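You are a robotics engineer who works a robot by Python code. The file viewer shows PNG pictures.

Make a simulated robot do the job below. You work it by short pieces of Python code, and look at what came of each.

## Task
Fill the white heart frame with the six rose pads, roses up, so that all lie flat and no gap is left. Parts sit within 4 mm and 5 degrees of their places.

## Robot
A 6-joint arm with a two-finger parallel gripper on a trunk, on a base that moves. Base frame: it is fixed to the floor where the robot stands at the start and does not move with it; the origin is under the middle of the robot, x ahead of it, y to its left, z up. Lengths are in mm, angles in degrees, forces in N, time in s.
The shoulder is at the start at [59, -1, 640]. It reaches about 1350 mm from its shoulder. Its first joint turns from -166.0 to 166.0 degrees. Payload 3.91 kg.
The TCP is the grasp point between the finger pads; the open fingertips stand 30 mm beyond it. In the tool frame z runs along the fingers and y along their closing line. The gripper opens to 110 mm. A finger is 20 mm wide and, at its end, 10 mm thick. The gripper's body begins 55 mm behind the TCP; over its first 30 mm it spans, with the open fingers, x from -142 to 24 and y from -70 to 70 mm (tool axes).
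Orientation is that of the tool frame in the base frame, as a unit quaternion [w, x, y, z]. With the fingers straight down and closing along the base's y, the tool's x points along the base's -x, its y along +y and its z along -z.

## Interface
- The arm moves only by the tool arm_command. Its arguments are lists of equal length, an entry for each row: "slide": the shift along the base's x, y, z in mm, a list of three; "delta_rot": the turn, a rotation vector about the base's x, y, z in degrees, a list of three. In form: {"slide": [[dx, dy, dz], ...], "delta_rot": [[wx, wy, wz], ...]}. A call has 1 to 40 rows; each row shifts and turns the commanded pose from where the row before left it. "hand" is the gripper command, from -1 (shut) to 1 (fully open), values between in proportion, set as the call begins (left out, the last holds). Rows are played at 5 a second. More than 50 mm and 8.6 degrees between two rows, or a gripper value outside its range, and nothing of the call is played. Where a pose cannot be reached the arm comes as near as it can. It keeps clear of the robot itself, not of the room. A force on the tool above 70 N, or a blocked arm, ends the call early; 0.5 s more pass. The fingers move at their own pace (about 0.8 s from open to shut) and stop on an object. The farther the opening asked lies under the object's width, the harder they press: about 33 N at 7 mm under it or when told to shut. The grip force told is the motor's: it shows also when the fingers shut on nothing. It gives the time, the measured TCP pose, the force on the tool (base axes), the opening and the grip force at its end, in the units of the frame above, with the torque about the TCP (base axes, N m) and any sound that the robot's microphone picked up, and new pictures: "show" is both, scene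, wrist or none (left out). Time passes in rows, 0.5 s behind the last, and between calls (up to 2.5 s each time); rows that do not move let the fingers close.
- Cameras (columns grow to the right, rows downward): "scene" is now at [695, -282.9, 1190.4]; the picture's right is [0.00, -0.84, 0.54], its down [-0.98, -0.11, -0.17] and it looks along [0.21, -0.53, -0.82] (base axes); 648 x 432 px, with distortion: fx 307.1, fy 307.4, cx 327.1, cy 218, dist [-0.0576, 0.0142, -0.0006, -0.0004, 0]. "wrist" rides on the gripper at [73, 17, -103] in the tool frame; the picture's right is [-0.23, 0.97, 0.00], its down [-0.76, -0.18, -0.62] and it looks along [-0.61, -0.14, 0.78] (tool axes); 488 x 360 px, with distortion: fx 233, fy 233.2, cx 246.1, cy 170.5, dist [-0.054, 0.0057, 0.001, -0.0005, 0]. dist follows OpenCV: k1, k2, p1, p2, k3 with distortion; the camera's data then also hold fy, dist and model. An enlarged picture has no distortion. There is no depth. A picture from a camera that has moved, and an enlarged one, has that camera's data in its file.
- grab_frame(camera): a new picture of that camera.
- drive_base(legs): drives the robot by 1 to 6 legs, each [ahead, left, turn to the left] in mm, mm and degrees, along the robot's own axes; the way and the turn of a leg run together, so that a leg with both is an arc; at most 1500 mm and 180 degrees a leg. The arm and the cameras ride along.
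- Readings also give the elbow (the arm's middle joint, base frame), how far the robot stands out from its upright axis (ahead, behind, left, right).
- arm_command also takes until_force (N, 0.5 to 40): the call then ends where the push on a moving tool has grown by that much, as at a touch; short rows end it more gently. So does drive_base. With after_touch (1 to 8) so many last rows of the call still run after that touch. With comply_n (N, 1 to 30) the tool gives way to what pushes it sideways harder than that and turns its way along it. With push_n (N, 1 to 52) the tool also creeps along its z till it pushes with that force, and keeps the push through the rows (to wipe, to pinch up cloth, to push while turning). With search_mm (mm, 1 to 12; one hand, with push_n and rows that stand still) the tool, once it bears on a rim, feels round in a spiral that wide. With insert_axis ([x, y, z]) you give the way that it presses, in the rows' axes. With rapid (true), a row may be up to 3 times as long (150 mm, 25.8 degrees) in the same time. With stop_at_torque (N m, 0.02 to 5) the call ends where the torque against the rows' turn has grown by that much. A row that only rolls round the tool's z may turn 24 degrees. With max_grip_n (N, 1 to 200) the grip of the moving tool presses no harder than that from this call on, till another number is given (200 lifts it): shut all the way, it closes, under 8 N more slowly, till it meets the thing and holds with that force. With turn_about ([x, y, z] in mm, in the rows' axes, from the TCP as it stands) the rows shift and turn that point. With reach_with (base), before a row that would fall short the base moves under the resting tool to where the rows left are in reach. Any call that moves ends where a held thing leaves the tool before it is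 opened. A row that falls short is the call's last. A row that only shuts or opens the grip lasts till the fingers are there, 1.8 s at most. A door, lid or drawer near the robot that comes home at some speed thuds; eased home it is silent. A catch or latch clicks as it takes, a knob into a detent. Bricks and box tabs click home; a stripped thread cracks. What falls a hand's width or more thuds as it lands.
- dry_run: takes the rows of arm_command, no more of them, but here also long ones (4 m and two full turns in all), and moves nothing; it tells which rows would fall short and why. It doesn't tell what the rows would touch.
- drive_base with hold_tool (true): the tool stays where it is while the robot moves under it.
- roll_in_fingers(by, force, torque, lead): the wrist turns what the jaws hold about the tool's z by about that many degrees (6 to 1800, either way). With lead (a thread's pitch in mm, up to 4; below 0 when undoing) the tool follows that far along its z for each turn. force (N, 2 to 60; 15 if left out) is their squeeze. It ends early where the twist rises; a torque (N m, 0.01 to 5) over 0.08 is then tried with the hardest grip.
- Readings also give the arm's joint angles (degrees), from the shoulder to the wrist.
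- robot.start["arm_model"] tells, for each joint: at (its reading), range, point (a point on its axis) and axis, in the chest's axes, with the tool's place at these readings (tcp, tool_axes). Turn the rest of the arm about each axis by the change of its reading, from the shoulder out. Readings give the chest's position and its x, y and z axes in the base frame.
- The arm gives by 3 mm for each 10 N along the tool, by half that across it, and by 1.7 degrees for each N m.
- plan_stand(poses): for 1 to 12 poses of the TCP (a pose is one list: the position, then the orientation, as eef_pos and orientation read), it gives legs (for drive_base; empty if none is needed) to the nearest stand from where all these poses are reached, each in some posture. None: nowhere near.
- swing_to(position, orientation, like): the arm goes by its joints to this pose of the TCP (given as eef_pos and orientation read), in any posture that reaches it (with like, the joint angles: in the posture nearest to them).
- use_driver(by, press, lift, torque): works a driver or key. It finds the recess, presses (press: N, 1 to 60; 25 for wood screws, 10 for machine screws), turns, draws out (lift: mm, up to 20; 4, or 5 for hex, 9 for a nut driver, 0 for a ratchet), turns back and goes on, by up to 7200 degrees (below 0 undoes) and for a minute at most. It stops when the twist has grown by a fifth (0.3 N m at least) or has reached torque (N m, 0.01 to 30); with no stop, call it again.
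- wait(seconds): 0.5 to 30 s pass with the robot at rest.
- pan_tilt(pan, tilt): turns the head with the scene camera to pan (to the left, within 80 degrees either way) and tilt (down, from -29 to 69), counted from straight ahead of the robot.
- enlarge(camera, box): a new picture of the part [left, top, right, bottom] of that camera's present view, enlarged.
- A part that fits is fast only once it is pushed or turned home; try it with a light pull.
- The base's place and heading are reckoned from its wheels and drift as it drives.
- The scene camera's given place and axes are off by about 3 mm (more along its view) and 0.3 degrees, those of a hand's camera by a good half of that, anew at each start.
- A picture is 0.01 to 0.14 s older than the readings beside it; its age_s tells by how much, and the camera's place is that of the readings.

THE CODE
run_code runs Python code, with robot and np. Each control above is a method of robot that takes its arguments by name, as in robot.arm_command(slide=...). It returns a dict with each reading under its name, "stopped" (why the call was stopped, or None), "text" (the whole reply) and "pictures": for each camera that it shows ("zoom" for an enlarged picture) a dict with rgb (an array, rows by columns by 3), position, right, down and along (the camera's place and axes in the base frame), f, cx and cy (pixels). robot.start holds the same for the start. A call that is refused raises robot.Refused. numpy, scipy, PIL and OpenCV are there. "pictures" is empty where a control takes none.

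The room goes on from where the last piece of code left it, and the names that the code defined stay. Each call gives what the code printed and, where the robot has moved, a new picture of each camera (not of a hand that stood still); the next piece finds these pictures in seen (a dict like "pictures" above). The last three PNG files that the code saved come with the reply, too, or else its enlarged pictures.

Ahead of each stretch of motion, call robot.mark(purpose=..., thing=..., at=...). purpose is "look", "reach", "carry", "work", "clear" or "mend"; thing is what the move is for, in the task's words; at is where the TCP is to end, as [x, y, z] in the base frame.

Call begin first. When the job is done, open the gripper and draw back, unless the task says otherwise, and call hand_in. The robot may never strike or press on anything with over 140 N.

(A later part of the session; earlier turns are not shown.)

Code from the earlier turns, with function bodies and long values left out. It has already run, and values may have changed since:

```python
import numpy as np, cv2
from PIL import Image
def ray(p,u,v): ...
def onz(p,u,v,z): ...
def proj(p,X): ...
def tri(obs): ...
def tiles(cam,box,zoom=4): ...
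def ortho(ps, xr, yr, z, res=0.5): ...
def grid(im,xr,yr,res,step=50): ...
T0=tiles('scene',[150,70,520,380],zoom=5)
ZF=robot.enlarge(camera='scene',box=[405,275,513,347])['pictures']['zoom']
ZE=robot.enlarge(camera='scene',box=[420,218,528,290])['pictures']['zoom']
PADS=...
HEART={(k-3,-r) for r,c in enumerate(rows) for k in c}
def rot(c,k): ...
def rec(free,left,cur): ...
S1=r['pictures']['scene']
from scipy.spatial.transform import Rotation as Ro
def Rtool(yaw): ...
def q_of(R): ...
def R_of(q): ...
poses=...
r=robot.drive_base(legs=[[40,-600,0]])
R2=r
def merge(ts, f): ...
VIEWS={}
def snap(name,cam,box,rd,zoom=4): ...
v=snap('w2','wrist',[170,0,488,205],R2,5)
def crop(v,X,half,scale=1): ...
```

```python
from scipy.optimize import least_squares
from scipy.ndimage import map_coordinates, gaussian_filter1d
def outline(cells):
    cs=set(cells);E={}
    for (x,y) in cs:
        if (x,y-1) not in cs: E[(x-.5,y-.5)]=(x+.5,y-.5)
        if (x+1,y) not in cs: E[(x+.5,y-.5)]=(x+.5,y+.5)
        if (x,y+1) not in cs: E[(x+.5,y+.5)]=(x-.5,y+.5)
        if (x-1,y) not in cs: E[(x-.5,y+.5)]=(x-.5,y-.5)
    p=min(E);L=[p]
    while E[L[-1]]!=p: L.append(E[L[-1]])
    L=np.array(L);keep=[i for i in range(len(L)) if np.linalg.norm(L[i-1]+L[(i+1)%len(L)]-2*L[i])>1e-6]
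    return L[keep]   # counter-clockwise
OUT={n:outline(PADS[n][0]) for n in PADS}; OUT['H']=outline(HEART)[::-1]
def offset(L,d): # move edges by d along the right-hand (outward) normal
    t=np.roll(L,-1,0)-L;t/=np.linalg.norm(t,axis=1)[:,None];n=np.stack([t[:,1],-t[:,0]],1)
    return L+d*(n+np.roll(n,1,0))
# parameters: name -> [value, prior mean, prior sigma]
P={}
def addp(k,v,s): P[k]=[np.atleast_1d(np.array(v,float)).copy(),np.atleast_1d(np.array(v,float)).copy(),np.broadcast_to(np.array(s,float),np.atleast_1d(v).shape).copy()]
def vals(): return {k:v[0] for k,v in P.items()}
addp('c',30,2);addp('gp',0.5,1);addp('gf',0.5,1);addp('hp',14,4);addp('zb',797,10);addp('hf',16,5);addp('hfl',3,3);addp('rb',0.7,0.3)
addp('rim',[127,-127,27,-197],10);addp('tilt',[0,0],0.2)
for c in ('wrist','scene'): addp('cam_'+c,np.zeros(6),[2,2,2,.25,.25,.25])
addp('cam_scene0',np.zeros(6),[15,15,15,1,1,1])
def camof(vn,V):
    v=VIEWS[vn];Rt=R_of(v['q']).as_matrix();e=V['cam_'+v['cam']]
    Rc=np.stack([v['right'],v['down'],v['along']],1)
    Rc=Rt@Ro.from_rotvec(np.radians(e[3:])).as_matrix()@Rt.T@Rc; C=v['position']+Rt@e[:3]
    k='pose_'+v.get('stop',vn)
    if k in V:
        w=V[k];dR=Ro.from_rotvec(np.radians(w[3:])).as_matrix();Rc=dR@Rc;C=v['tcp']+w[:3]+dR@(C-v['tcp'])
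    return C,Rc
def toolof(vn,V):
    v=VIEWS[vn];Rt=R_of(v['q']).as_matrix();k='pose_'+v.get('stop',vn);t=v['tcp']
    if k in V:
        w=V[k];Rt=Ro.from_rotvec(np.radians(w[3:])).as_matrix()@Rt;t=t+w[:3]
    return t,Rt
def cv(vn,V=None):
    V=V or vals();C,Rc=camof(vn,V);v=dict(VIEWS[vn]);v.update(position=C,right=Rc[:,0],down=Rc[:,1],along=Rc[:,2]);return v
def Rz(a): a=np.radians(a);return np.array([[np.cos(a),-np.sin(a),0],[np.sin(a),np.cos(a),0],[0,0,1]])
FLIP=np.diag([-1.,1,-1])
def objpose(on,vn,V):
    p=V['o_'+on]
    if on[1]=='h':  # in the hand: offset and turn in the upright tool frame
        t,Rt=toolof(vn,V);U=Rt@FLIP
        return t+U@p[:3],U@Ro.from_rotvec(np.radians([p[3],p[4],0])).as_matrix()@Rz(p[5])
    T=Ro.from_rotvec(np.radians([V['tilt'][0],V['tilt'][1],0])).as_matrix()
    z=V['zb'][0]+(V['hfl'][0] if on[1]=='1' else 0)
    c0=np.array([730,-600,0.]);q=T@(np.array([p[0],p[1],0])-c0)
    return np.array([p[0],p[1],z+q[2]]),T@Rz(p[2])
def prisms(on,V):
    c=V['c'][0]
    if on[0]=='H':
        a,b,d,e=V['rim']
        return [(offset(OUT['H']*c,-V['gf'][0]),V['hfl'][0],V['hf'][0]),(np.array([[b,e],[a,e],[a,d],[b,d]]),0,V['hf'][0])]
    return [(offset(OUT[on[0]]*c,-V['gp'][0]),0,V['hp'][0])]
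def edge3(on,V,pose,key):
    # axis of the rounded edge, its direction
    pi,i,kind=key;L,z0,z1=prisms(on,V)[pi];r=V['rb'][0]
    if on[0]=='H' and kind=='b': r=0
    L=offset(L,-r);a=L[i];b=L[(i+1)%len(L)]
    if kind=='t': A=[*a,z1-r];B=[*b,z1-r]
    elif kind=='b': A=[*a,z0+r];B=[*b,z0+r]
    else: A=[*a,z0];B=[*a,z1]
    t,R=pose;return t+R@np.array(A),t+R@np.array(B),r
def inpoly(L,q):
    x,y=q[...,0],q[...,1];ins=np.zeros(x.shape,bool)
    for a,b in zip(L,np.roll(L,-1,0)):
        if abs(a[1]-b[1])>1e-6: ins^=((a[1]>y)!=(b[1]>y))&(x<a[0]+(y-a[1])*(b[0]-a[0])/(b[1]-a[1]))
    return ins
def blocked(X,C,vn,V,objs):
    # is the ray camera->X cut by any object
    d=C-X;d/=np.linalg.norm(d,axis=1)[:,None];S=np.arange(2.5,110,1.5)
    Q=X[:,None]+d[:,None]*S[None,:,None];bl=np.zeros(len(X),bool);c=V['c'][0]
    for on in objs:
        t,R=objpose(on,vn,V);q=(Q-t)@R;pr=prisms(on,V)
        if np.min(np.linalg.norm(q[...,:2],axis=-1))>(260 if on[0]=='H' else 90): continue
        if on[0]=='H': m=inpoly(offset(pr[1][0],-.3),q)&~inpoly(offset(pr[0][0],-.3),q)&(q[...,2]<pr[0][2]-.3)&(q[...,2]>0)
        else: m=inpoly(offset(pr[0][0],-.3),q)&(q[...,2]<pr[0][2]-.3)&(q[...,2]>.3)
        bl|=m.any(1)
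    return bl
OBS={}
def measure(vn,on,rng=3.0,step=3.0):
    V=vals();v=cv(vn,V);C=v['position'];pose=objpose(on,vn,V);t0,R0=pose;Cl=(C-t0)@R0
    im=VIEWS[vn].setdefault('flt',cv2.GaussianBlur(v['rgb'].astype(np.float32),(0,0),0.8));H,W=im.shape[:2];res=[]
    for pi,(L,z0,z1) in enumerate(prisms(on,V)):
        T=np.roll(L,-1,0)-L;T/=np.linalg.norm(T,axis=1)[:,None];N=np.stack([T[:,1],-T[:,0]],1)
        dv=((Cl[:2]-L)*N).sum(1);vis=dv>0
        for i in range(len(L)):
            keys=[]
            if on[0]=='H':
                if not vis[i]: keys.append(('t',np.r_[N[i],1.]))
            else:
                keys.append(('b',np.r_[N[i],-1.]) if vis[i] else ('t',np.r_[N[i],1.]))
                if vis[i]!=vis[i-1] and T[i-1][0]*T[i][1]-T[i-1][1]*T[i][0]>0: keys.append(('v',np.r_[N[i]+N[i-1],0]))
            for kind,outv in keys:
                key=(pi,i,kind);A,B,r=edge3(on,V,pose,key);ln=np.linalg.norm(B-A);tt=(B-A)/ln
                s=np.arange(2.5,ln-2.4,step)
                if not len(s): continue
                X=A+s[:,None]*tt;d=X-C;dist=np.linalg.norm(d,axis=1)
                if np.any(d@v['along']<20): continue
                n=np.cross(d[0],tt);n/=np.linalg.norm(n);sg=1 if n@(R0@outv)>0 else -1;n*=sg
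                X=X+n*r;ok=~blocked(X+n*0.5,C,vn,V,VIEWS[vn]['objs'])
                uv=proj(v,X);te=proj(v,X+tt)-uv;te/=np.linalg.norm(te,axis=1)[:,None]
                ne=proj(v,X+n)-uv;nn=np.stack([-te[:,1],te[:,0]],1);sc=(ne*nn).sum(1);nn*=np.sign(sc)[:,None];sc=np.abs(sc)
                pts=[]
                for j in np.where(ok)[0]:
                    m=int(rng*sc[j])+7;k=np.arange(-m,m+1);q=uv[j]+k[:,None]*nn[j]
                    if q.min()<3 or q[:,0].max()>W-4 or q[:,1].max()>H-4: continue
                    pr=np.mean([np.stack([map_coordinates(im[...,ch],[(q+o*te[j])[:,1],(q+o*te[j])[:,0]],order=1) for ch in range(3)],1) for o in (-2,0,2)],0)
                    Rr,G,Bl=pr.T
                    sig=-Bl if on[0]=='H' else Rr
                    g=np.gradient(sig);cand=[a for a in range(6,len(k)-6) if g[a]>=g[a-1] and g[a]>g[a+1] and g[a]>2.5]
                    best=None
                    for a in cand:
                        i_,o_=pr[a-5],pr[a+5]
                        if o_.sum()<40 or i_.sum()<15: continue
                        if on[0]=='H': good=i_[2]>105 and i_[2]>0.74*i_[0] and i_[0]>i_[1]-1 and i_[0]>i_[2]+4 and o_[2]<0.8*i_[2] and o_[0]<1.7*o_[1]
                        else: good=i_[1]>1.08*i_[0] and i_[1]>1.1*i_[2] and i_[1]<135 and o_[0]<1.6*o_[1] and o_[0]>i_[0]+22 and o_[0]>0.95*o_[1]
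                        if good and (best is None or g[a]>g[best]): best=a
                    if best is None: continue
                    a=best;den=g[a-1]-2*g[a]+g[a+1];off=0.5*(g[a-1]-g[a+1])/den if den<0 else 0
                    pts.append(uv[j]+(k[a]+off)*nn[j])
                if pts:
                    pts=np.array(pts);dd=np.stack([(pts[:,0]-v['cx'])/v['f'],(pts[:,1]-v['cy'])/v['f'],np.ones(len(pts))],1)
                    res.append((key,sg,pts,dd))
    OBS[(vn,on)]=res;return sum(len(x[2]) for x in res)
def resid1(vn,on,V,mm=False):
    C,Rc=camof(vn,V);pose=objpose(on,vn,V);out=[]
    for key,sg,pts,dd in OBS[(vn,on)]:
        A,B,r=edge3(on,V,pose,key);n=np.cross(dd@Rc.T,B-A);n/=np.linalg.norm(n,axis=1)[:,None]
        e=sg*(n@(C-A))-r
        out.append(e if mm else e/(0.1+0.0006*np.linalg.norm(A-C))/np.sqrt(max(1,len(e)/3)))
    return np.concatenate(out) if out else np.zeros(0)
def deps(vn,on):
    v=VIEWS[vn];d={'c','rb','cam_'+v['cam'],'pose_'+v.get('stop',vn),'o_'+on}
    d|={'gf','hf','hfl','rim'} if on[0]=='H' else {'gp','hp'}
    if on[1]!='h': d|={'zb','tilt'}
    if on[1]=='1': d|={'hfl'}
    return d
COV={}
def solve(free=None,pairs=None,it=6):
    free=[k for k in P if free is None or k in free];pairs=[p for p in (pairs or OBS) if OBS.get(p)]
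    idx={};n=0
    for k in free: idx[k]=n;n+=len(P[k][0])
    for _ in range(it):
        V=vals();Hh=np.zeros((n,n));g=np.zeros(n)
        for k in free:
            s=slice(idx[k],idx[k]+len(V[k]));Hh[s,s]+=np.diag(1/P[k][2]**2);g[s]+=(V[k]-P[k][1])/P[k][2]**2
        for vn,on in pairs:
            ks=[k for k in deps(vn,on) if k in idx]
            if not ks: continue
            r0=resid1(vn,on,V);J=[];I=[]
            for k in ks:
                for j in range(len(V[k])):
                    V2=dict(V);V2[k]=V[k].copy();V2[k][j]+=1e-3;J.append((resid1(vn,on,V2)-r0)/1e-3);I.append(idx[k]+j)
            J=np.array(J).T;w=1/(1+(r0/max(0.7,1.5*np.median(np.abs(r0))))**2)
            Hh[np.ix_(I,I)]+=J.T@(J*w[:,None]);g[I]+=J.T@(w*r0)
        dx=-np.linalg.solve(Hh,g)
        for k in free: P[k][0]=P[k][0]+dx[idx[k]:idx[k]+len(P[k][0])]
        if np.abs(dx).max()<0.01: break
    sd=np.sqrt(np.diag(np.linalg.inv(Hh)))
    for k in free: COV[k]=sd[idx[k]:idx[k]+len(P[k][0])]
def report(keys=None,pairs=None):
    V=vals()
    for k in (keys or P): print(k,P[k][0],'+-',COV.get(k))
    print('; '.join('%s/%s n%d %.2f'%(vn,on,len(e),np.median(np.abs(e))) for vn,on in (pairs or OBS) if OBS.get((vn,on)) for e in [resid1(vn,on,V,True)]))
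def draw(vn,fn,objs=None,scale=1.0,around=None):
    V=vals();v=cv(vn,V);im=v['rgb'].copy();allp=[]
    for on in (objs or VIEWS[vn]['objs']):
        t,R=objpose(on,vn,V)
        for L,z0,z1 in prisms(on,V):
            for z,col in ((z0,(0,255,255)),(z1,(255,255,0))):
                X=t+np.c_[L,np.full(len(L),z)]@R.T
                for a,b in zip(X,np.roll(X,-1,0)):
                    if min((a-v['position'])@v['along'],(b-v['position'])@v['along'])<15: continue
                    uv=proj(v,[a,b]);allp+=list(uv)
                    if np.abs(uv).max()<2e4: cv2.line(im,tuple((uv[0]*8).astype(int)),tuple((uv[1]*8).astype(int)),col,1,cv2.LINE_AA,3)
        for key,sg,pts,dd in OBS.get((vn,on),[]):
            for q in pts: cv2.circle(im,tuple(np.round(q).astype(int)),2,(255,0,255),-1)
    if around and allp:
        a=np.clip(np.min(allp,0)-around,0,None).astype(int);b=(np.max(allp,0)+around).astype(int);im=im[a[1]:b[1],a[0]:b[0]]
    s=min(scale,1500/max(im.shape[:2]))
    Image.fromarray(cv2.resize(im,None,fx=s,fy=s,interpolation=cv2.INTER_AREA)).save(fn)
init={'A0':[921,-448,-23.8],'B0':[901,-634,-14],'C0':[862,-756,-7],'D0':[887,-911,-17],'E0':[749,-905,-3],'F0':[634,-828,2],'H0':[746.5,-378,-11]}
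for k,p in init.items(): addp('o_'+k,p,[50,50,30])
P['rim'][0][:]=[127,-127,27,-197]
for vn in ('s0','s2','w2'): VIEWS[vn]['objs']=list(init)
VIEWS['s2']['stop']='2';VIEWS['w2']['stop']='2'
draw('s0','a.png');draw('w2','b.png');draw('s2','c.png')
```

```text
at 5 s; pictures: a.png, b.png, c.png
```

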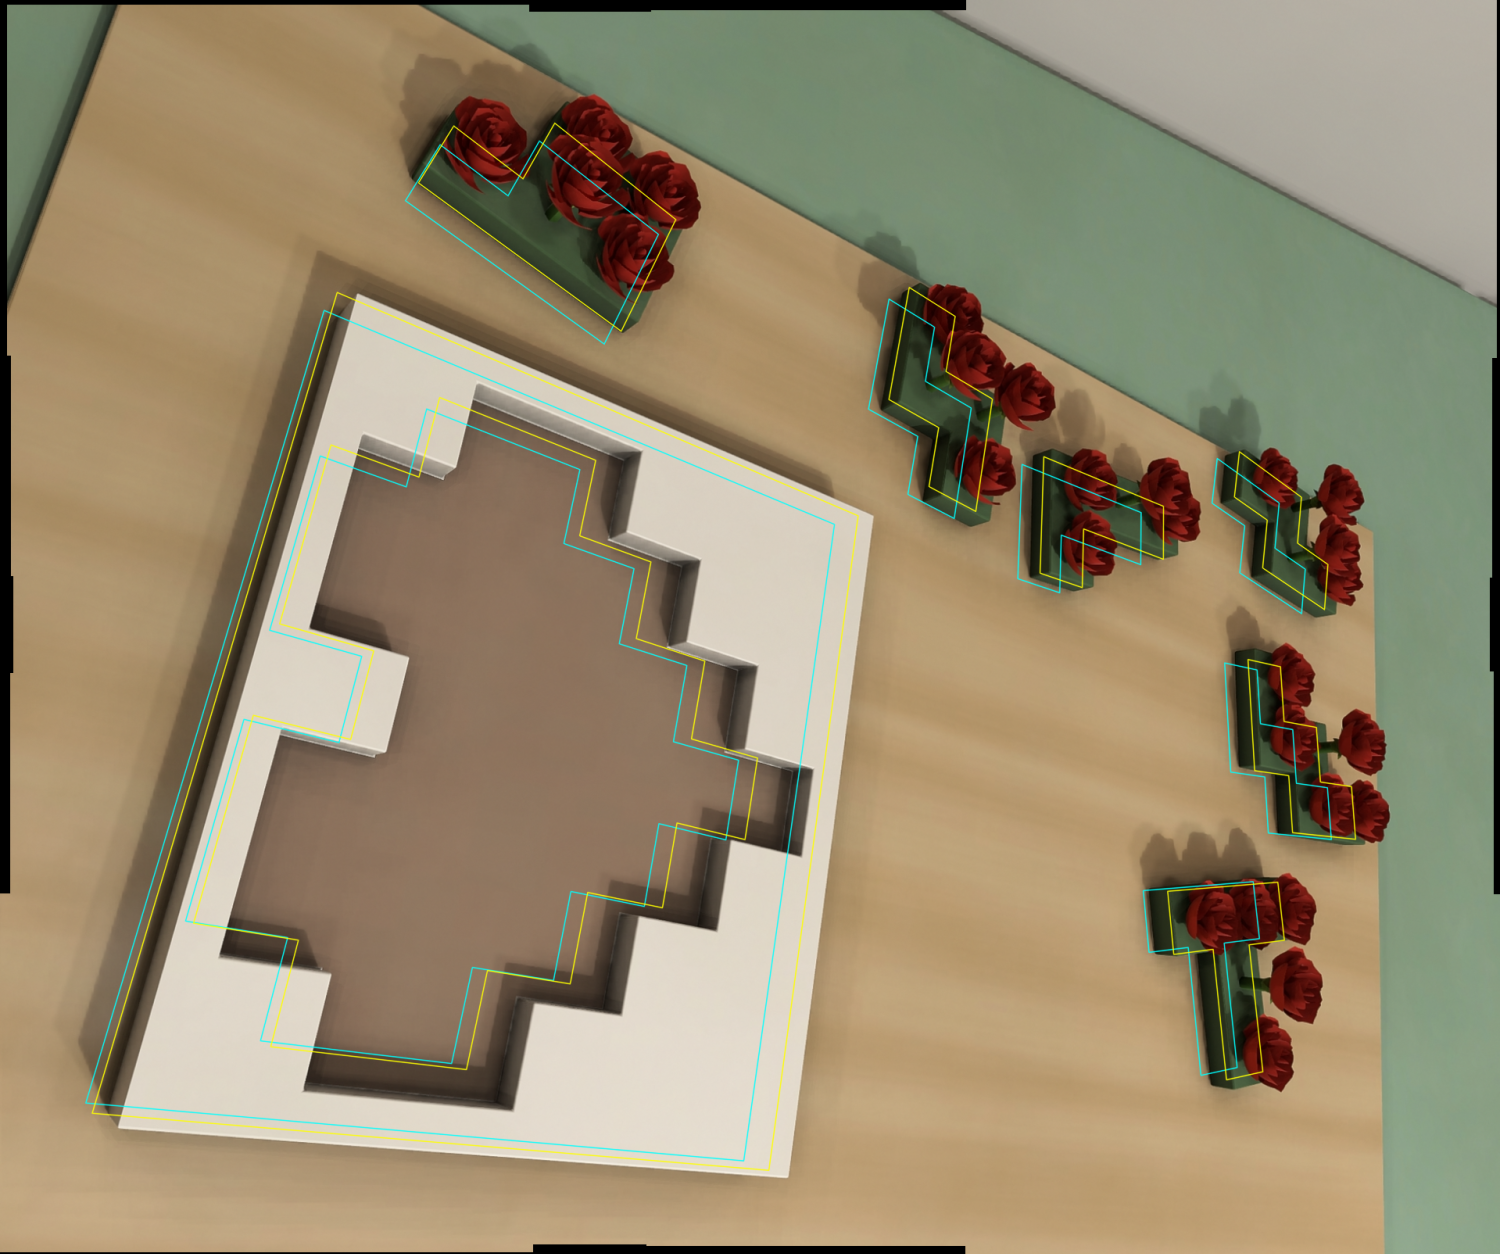

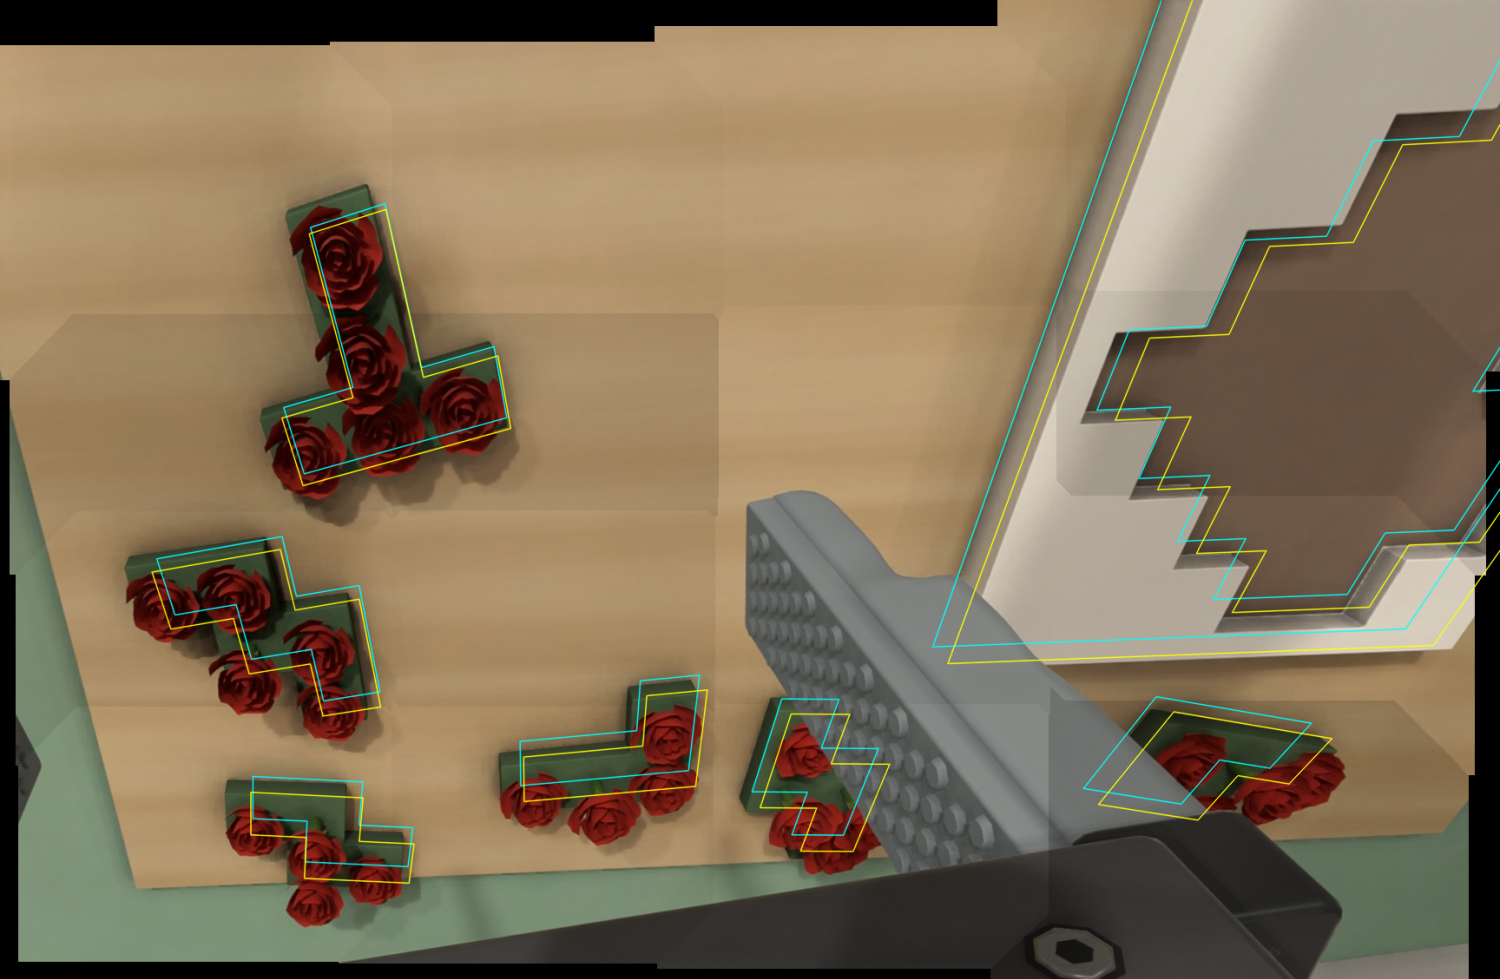

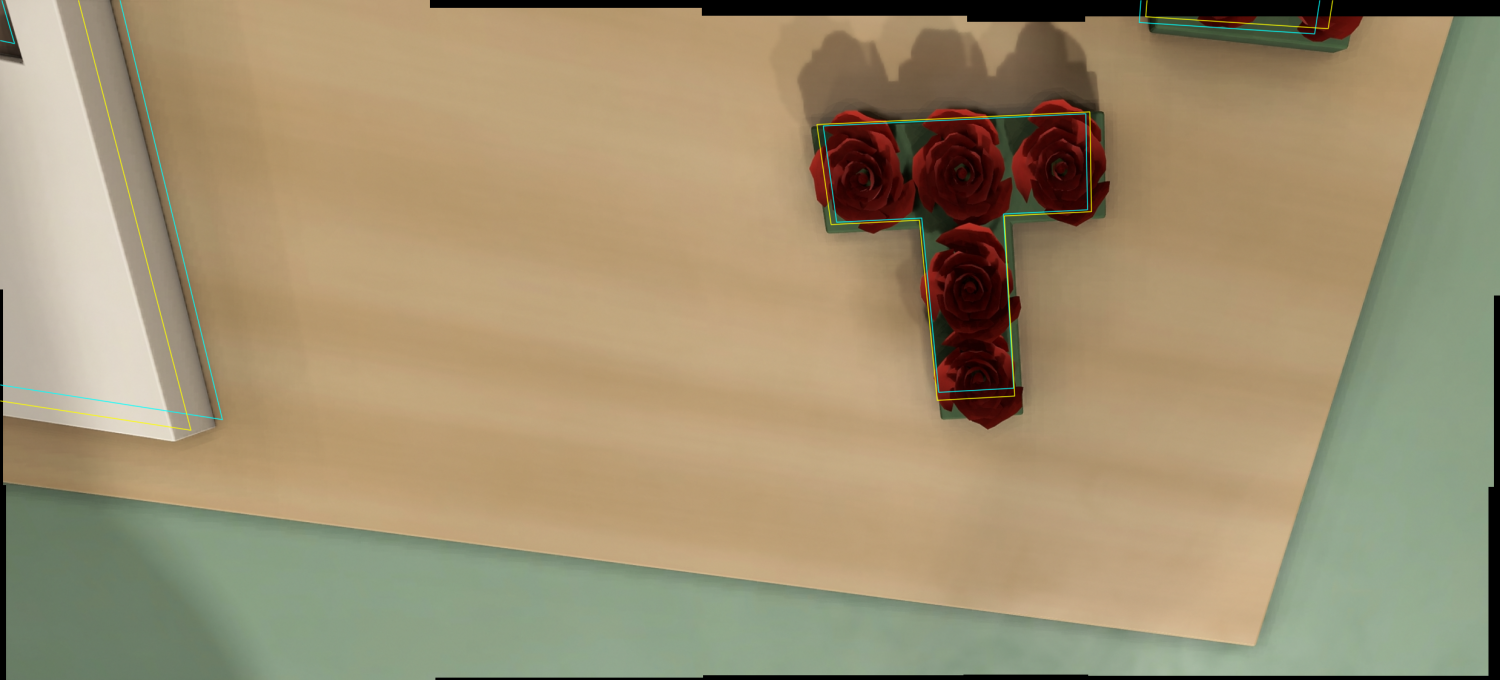

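```python
P['c'][0][:]=32;P['c'][1][:]=32;P['rim'][0][:]=[129,-129,32,-193];P['rim'][1][:]=[129,-129,32,-193];P['hf'][0][:]=18;P['hf'][1][:]=18
init={'A0':[923,-452,-23.8],'B0':[903,-638,-14],'C0':[863,-762,-7],'D0':[888,-916,-17],'E0':[748,-911,-3],'F0':[632,-831,2],'H0':[744,-387,-10.8]}
for k,p in init.items(): addp('o_'+k,p,[50,50,30])
for rng in (7,5,3,2,1.5):
    for vn in ('s0','s2','w2'):
        for on in init: measure(vn,on,rng)
    solve()
report()
draw('s0','a.png');draw('w2','b.png');draw('s2','c.png')
```

```text
c [32.49] +- [0.41]
gp [0.49] +- [0.07]
gf [0.53] +- [0.54]
hp [13.19] +- [0.3]
zb [798.8] +- [5.19]
hf [21.49] +- [0.98]
hfl [3.] +- [3.]
rb [0.94] +- [0.23]
rim [ 128.05 -127.91   31.03 -193.02] +- [1.8  1.63 1.   2.59]
tilt [ 0.09 -0.01] +- [0.14 0.15]
cam_wrist [-0.3   1.84  1.46  0.05  0.02  0.07] +- [1.72 1.5  1.52 0.14 0.16 0.17]
cam_scene [ 0.29 -1.95 -1.36  0.04  0.04 -0.15] +- [1.71 1.51 1.47 0.17 0.22 0.18]
cam_scene0 [ 0.52  6.18 -1.26  0.18  0.1   0.12] +- [2.74 6.91 2.03 0.15 0.16 0.18]
o_A0 [ 927.59 -448.15  -23.64] +- [4.65 5.02 0.33]
o_B0 [ 900.68 -637.4   -14.2 ] +- [4.24 2.98 0.34]
o_C0 [ 865.28 -763.32   -6.34] +- [3.8  2.02 0.25]
o_D0 [ 887.35 -919.12  -15.66] +- [4.05 2.3  0.28]
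o_E0 [ 748.82 -913.06   -4.97] +- [2.6  2.13 0.23]
o_F0 [ 629.67 -831.91    2.41] +- [1.77 1.71 0.2 ]
o_H0 [ 742.18 -381.69  -10.88] +- [2.9  5.73 0.18]
s0/A0 n47 0.03; s0/B0 n63 0.04; s0/C0 n59 0.03; s0/D0 n65 0.05; s0/E0 n77 0.07; s0/F0 n63 0.04; s0/H0 n333 0.02; s2/E0 n23 0.01; s2/F0 n48 0.03; s2/H0 n20 0.06; w2/A0 n38 0.02; w2/B0 n30 0.03; w2/C0 n53 0.07; w2/D0 n49 0.06; w2/E0 n47 0.04; w2/F0 n63 0.03; w2/H0 n155 0.02
at 5 s; pictures: a.png, b.png, c.png
```

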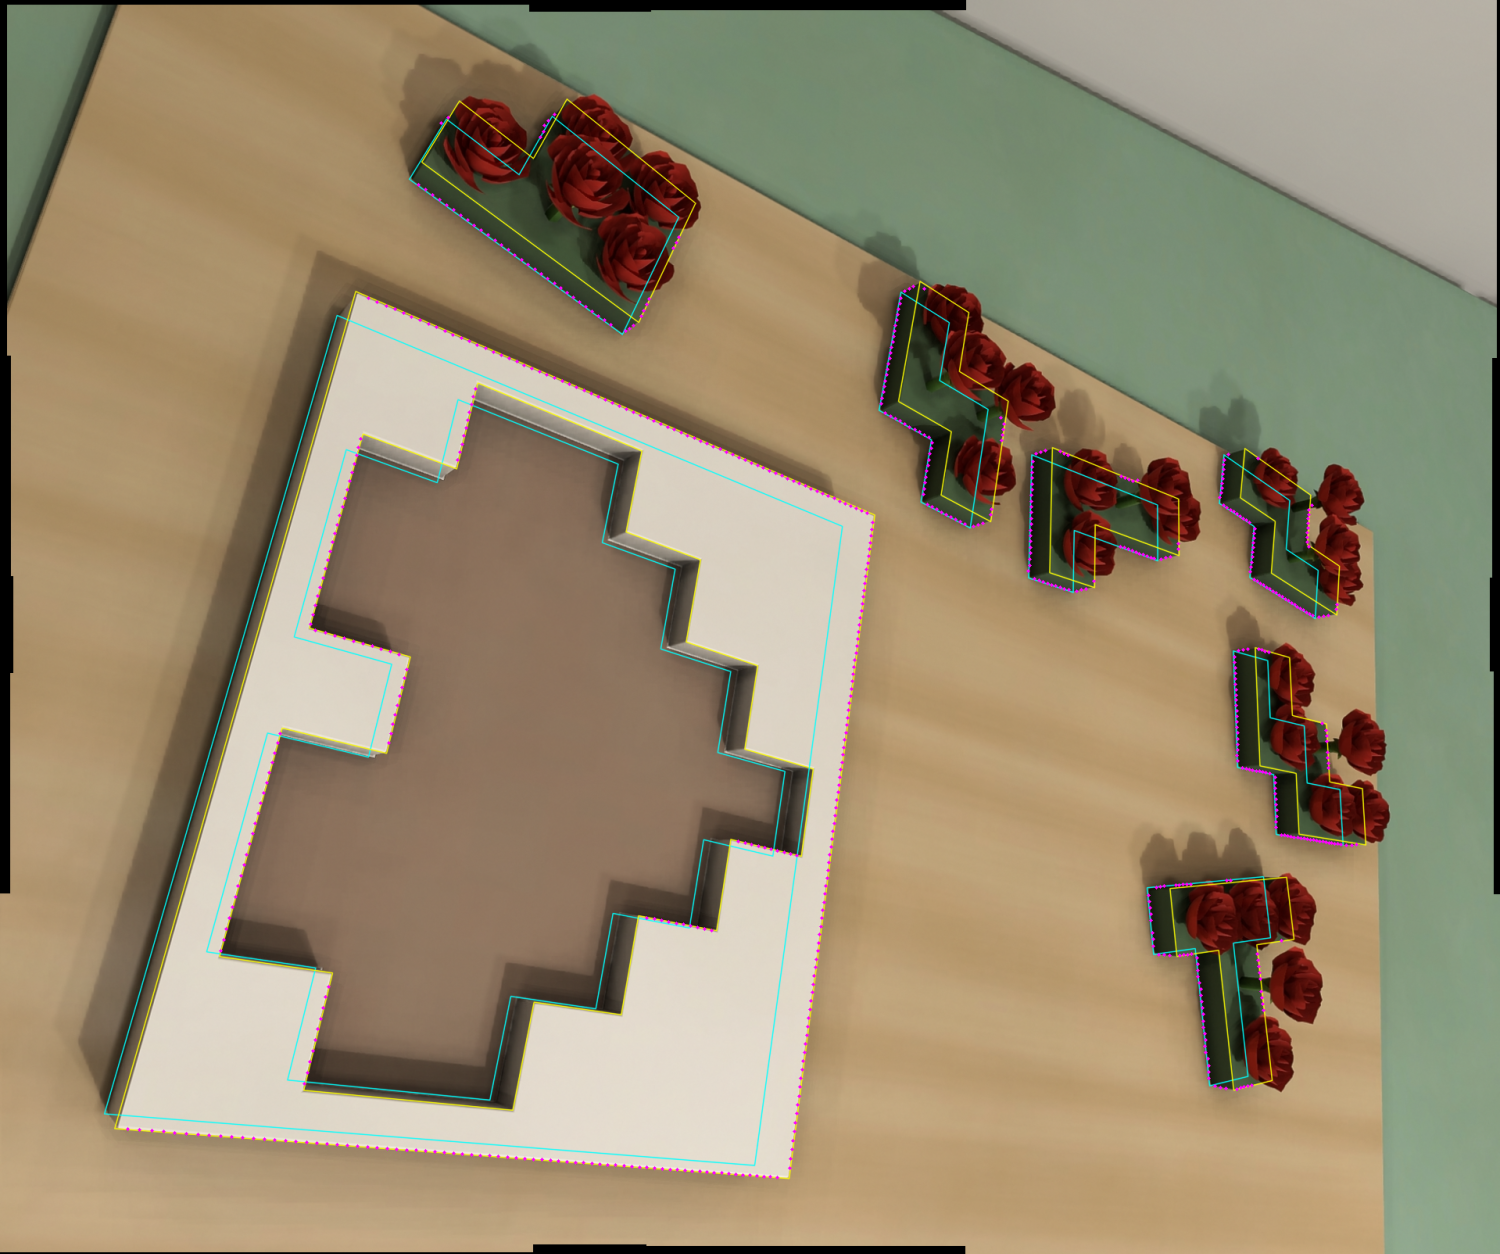

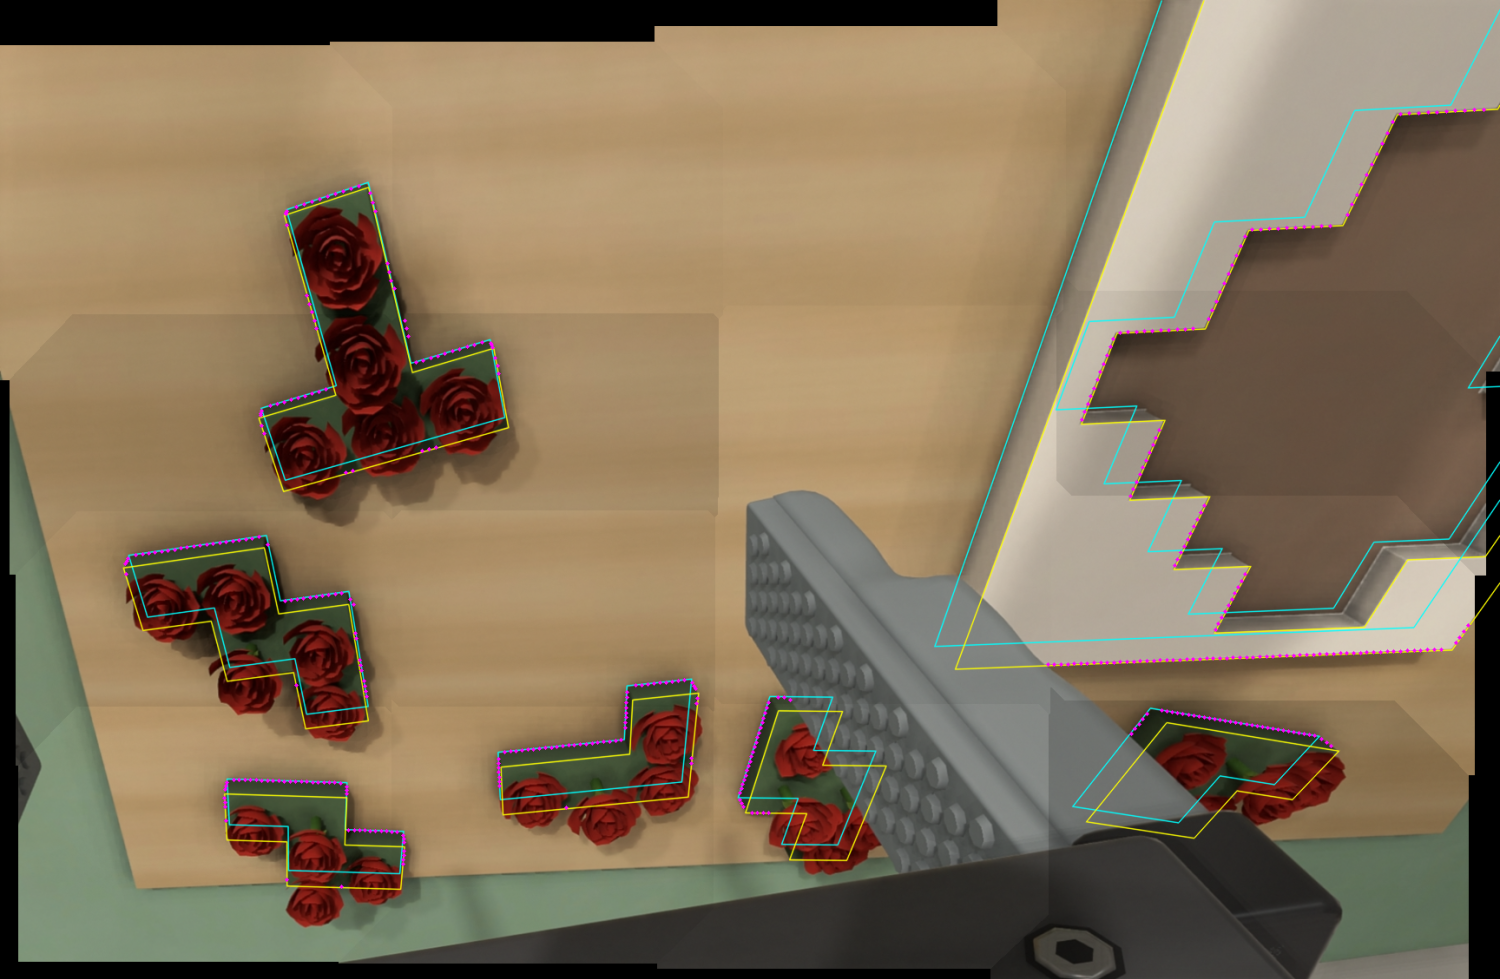

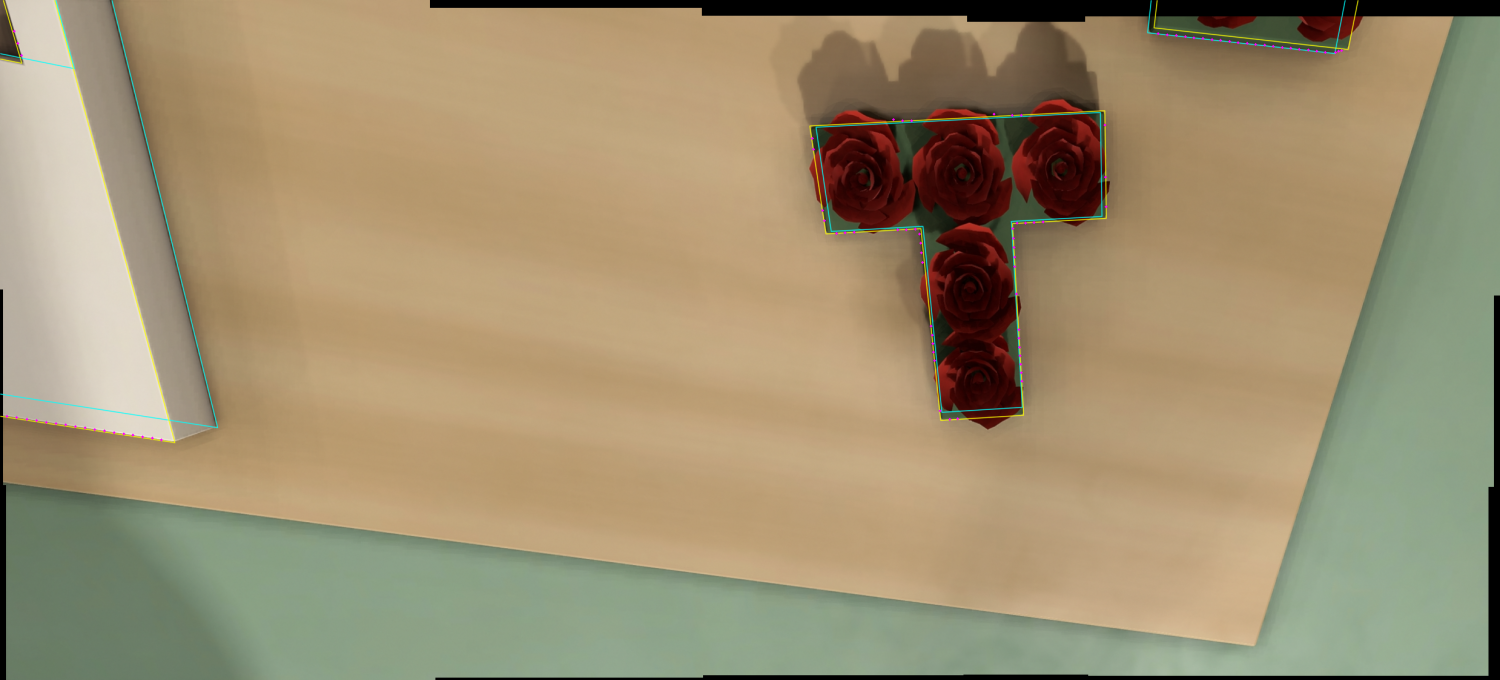

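```python
V=vals()
def zoomcv(z):
    VIEWS['tmp']=dict(z,cam='scene0',tcp=VIEWS['s0']['tcp'],q=VIEWS['s0']['q']);return cv('tmp')
def rosefig(z,on,cells,fn,sc=2.2):
    v=zoomcv(z);im=cv2.resize(z['rgb'],None,fx=sc,fy=sc,interpolation=cv2.INTER_CUBIC);t,R=objpose(on,'s0',V);c=V['c'][0]
    for cell,hs in cells:
        for h in hs:
            X=t+np.array([[cell[0]*c+s,cell[1]*c,h] for s in (-13,0,13)])@R.T;uv=(proj(v,X)+.5)*sc-.5
            cv2.line(im,tuple(uv[0].astype(int)),tuple(uv[2].astype(int)),(0,255,255),1);cv2.putText(im,str(h),tuple((uv[0]+[-8,14]).astype(int)),0,0.45,(255,255,255),1)
    Image.fromarray(im).save(fn)
rosefig(ZF,'F0',[((0,0),range(15,70,5)),((-1,0),range(15,45,5))],'a.png')
rosefig(ZE,'E0',[((0,0),range(15,70,5)),((1,1),range(15,45,5))],'b.png')
v=cv('s0');t,R=objpose('H0','s0',V);c=V['c'][0]
X=t+R@np.array([0,-5*c,15]);uv0=proj(v,X)[0].astype(int)-[160,130];im=cv2.resize(v['rgb'][uv0[1]:uv0[1]+260,uv0[0]:uv0[0]+320],None,fx=4,fy=4,interpolation=cv2.INTER_CUBIC)
im=(255*(im/255.)**0.6).astype(np.uint8)
for h in (0,4,8,12,16,21.5):
    uv=(proj(v,t+np.array([[s,-5.5*c-.5,h] for s in (-3,3)])@R.T)-uv0+.5)*4
    cv2.line(im,tuple(uv[0].astype(int)),tuple(uv[1].astype(int)),(0,255,255),1);cv2.putText(im,str(h),tuple((uv[0]+[-8,14]).astype(int)),0,0.45,(255,255,0),1)
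Image.fromarray(im).save('c.png')
```

```text
at 5 s; pictures: a.png, b.png, c.png
```

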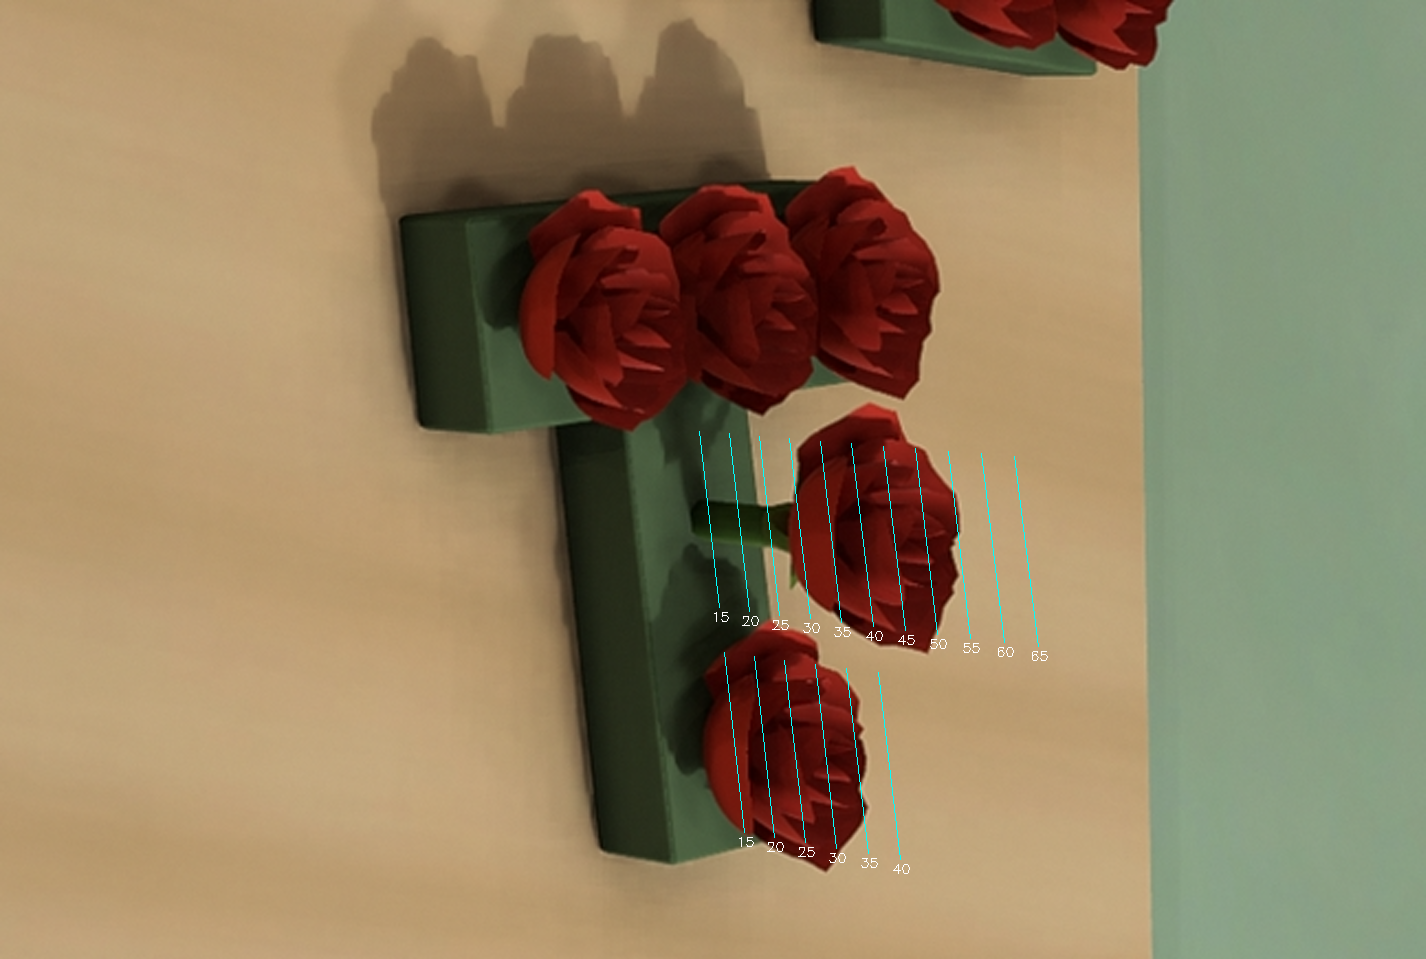

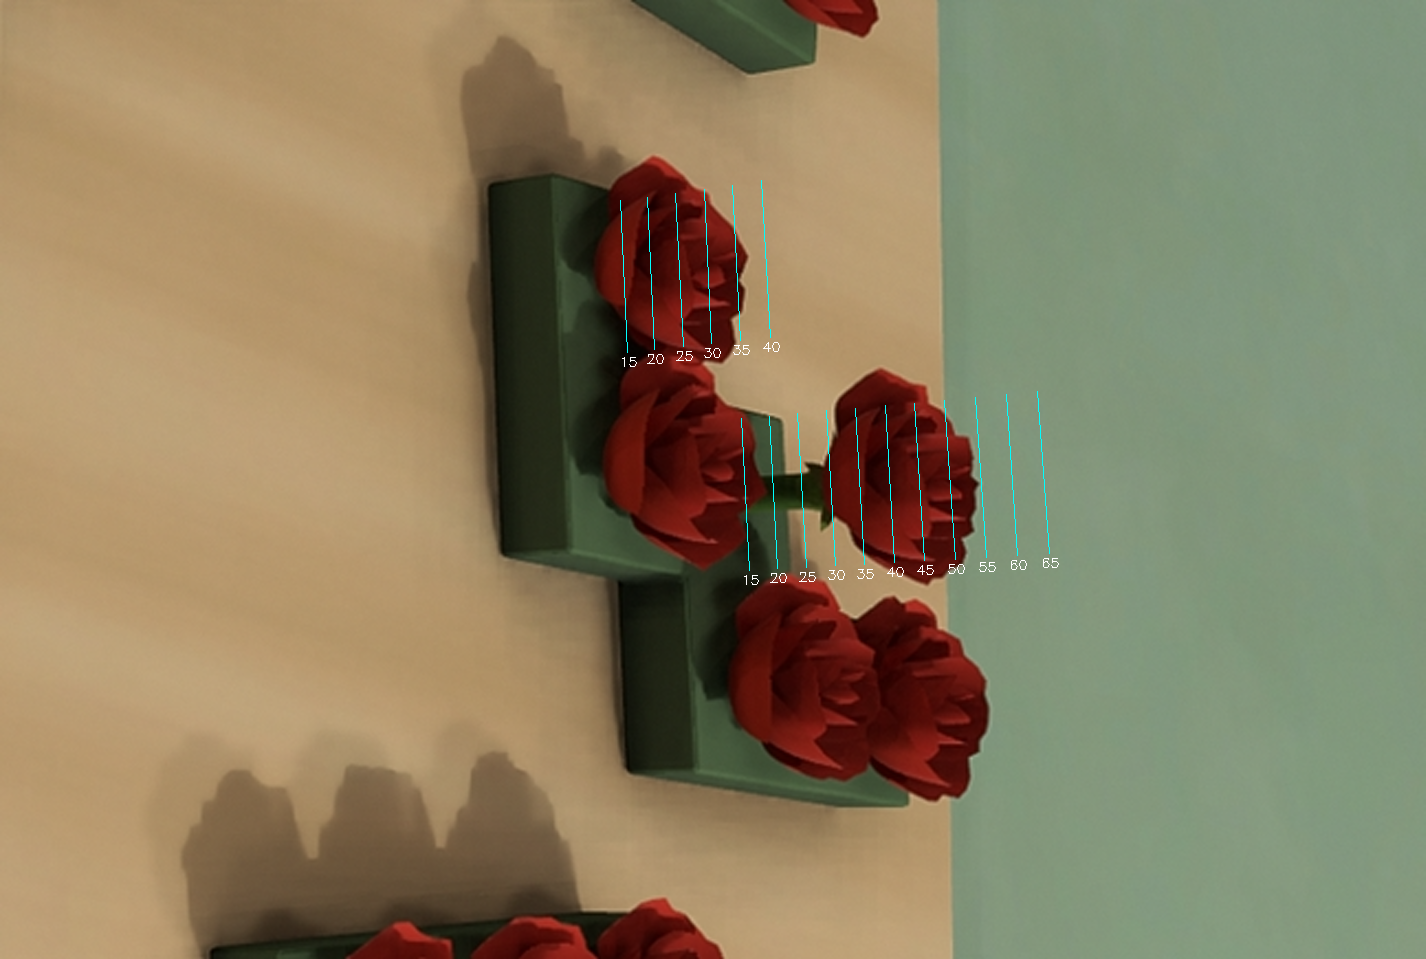

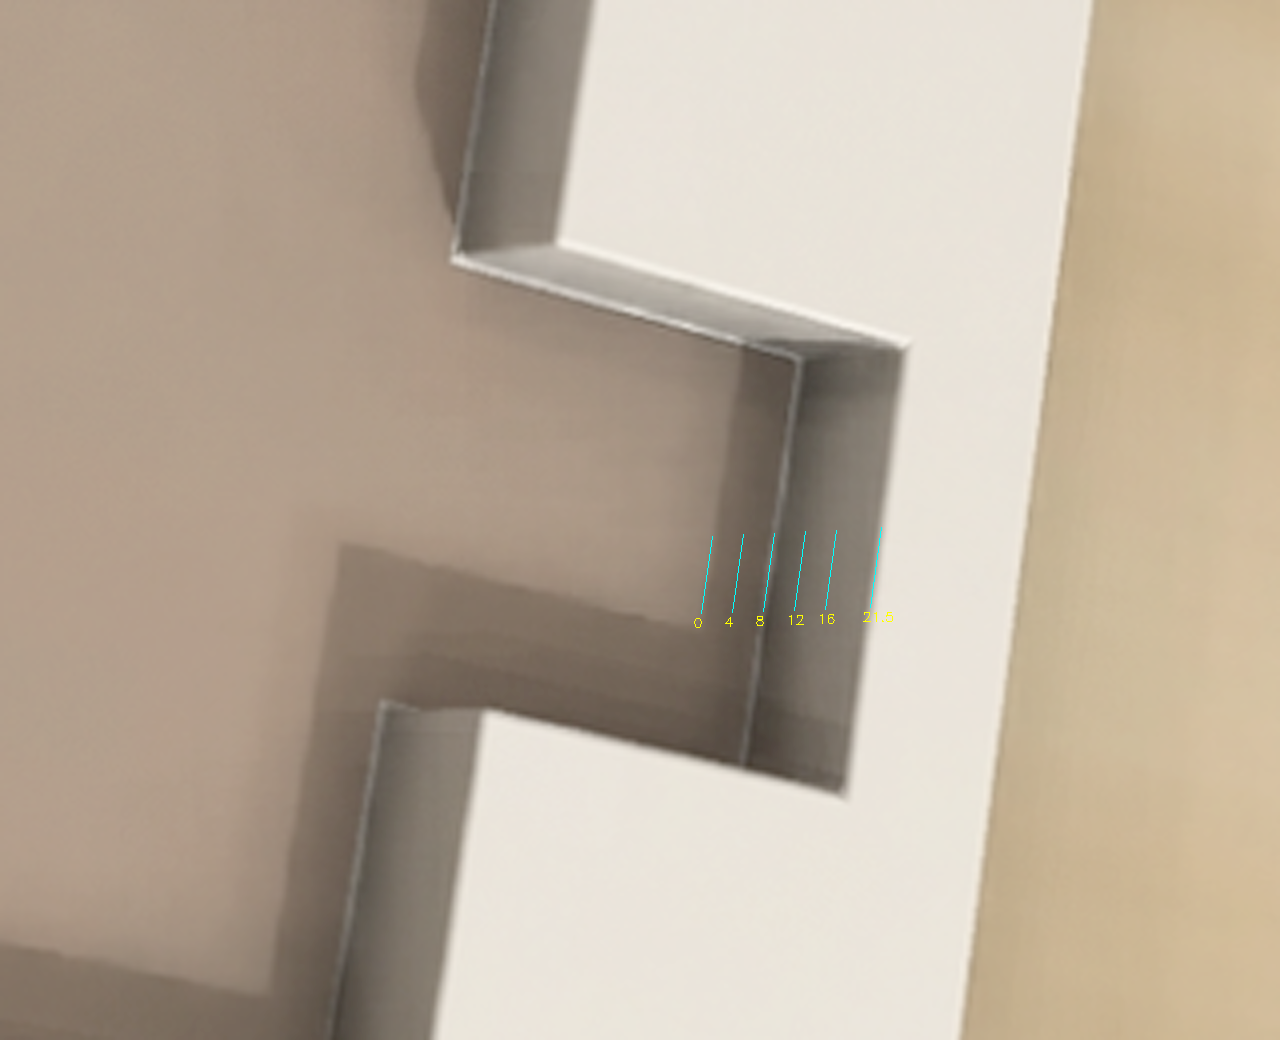

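```python
P['hfl'][0][:]=8.3;P['hfl'][1][:]=8.3;P['hfl'][2][:]=0.5
from scipy.interpolate import CubicSpline
LAST=R2
def yaw_of(q): U=R_of(q).as_matrix()@FLIP;return np.degrees(np.arctan2(U[1,0],U[0,0]))
def rows_for(pts,rv,vmax=42,wmax=7.8,nmin=2,rot_span=(0,1)):
    pts=np.array(pts,float)
    if len(pts)>2:   # B-spline through end points, corners rounded
        from scipy.interpolate import BSpline
        k=min(3,len(pts)-1) if len(pts)>4 else 2;kn=np.r_[np.zeros(k),np.linspace(0,1,len(pts)-k+1),np.ones(k)]
        D=BSpline(kn,pts,k)(np.linspace(0,1,400))
    else: D=pts[0]+np.linspace(0,1,400)[:,None]*(pts[1]-pts[0])
    s=np.r_[0,np.cumsum(np.linalg.norm(np.diff(D,axis=0),axis=1))]+np.arange(400)*1e-9
    for n in range(nmin,41):
        u=np.linspace(0,1,n+1);e=u*u*(3-2*u)
        Q=np.stack([np.interp(e*s[-1],s,D[:,i]) for i in range(3)],1)
        w=np.clip((u-rot_span[0])/(rot_span[1]-rot_span[0]),0,1);w=0.5*w+0.5*w*w*(3-2*w)
        sl=np.diff(Q,axis=0);dr=np.diff(w)[:,None]*np.array(rv)
        if np.linalg.norm(sl,axis=1).max()<=vmax and np.linalg.norm(dr,axis=1).max()<=wmax: return sl,dr
    raise ValueError('too long')
def brief(r):
    print('t',r['time_s'],'pos',r['eef_pos'],'yaw %.2f'%yaw_of(r['orientation']),'lean',np.degrees((R_of(r['orientation']).as_matrix()@FLIP)[:2,2]),'F',r['force'],'T',r['wrist_torque'],'gap',r['finger_gap'],'grip',r['grasp_force'],'stopped',r['stopped'])
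    extra=[l for l in r['text'].split('\n') if l.split(':')[0] not in ('time_s','eef_pos','orientation','force','wrist_torque','finger_gap','grasp_force','elbow','stands out','chest position','chest axes')]
    print('  ',' | '.join(extra))
def go(to,yaw=None,via=(),gap=None,vmax=42,nmin=2,rot_span=(0,1),R=None,hold=0,**kw):
    global LAST
    p0=np.array(LAST['eef_pos']);R0=R_of(LAST['orientation'])
    if R is None and yaw is None: rv=np.zeros(3)
    else: rv=np.degrees(((R if R is not None else Rtool(yaw))*R0.inv()).as_rotvec())
    sl,dr=rows_for([p0,*via,to],rv,vmax=vmax,nmin=nmin,rot_span=rot_span)
    sl=np.r_[sl,np.zeros((hold,3))];dr=np.r_[dr,np.zeros((hold,3))]
    if gap is not None: kw['hand']=gap/55-1
    LAST=robot.arm_command(slide=sl.tolist(),delta_rot=dr.tolist(),**kw);print(len(sl),'rows; asked',np.array(to),yaw);brief(LAST);return LAST
V=vals();t,R=objpose('F0','s0',V)
tgt=t+[0,0,35+30+35]
robot.mark(purpose='reach',thing='T-shaped rose pad',at=(t+[0,0,65]).tolist())
r=go(tgt,yaw=V['o_F0'][2],via=[[tgt[0],tgt[1],1000]],gap=46,hold=1)
```

```text
10 rows; asked [ 629.67 -831.91  898.43] 2.4142738391611713
t 7.9 pos [628.4, -832.9, 901.0] yaw 2.41 lean [0.11 0.12] F [0.5, 0.3, -0.2] T [0.01, -0.03, -0.03] gap 46.2 grip 0.0 stopped None
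   joint angles: [25.0, -2.1, 0.0, 109.2, 0.3, 71.7, -27.9] | joints allow a turn about the tool's z of: [200.0, -140.0] | robot x, y, heading: [40.1, -587.3, -0.6] | head pan, tilt: [-3.5, 29.9]
at 8 s; pictures: scene, wrist
```

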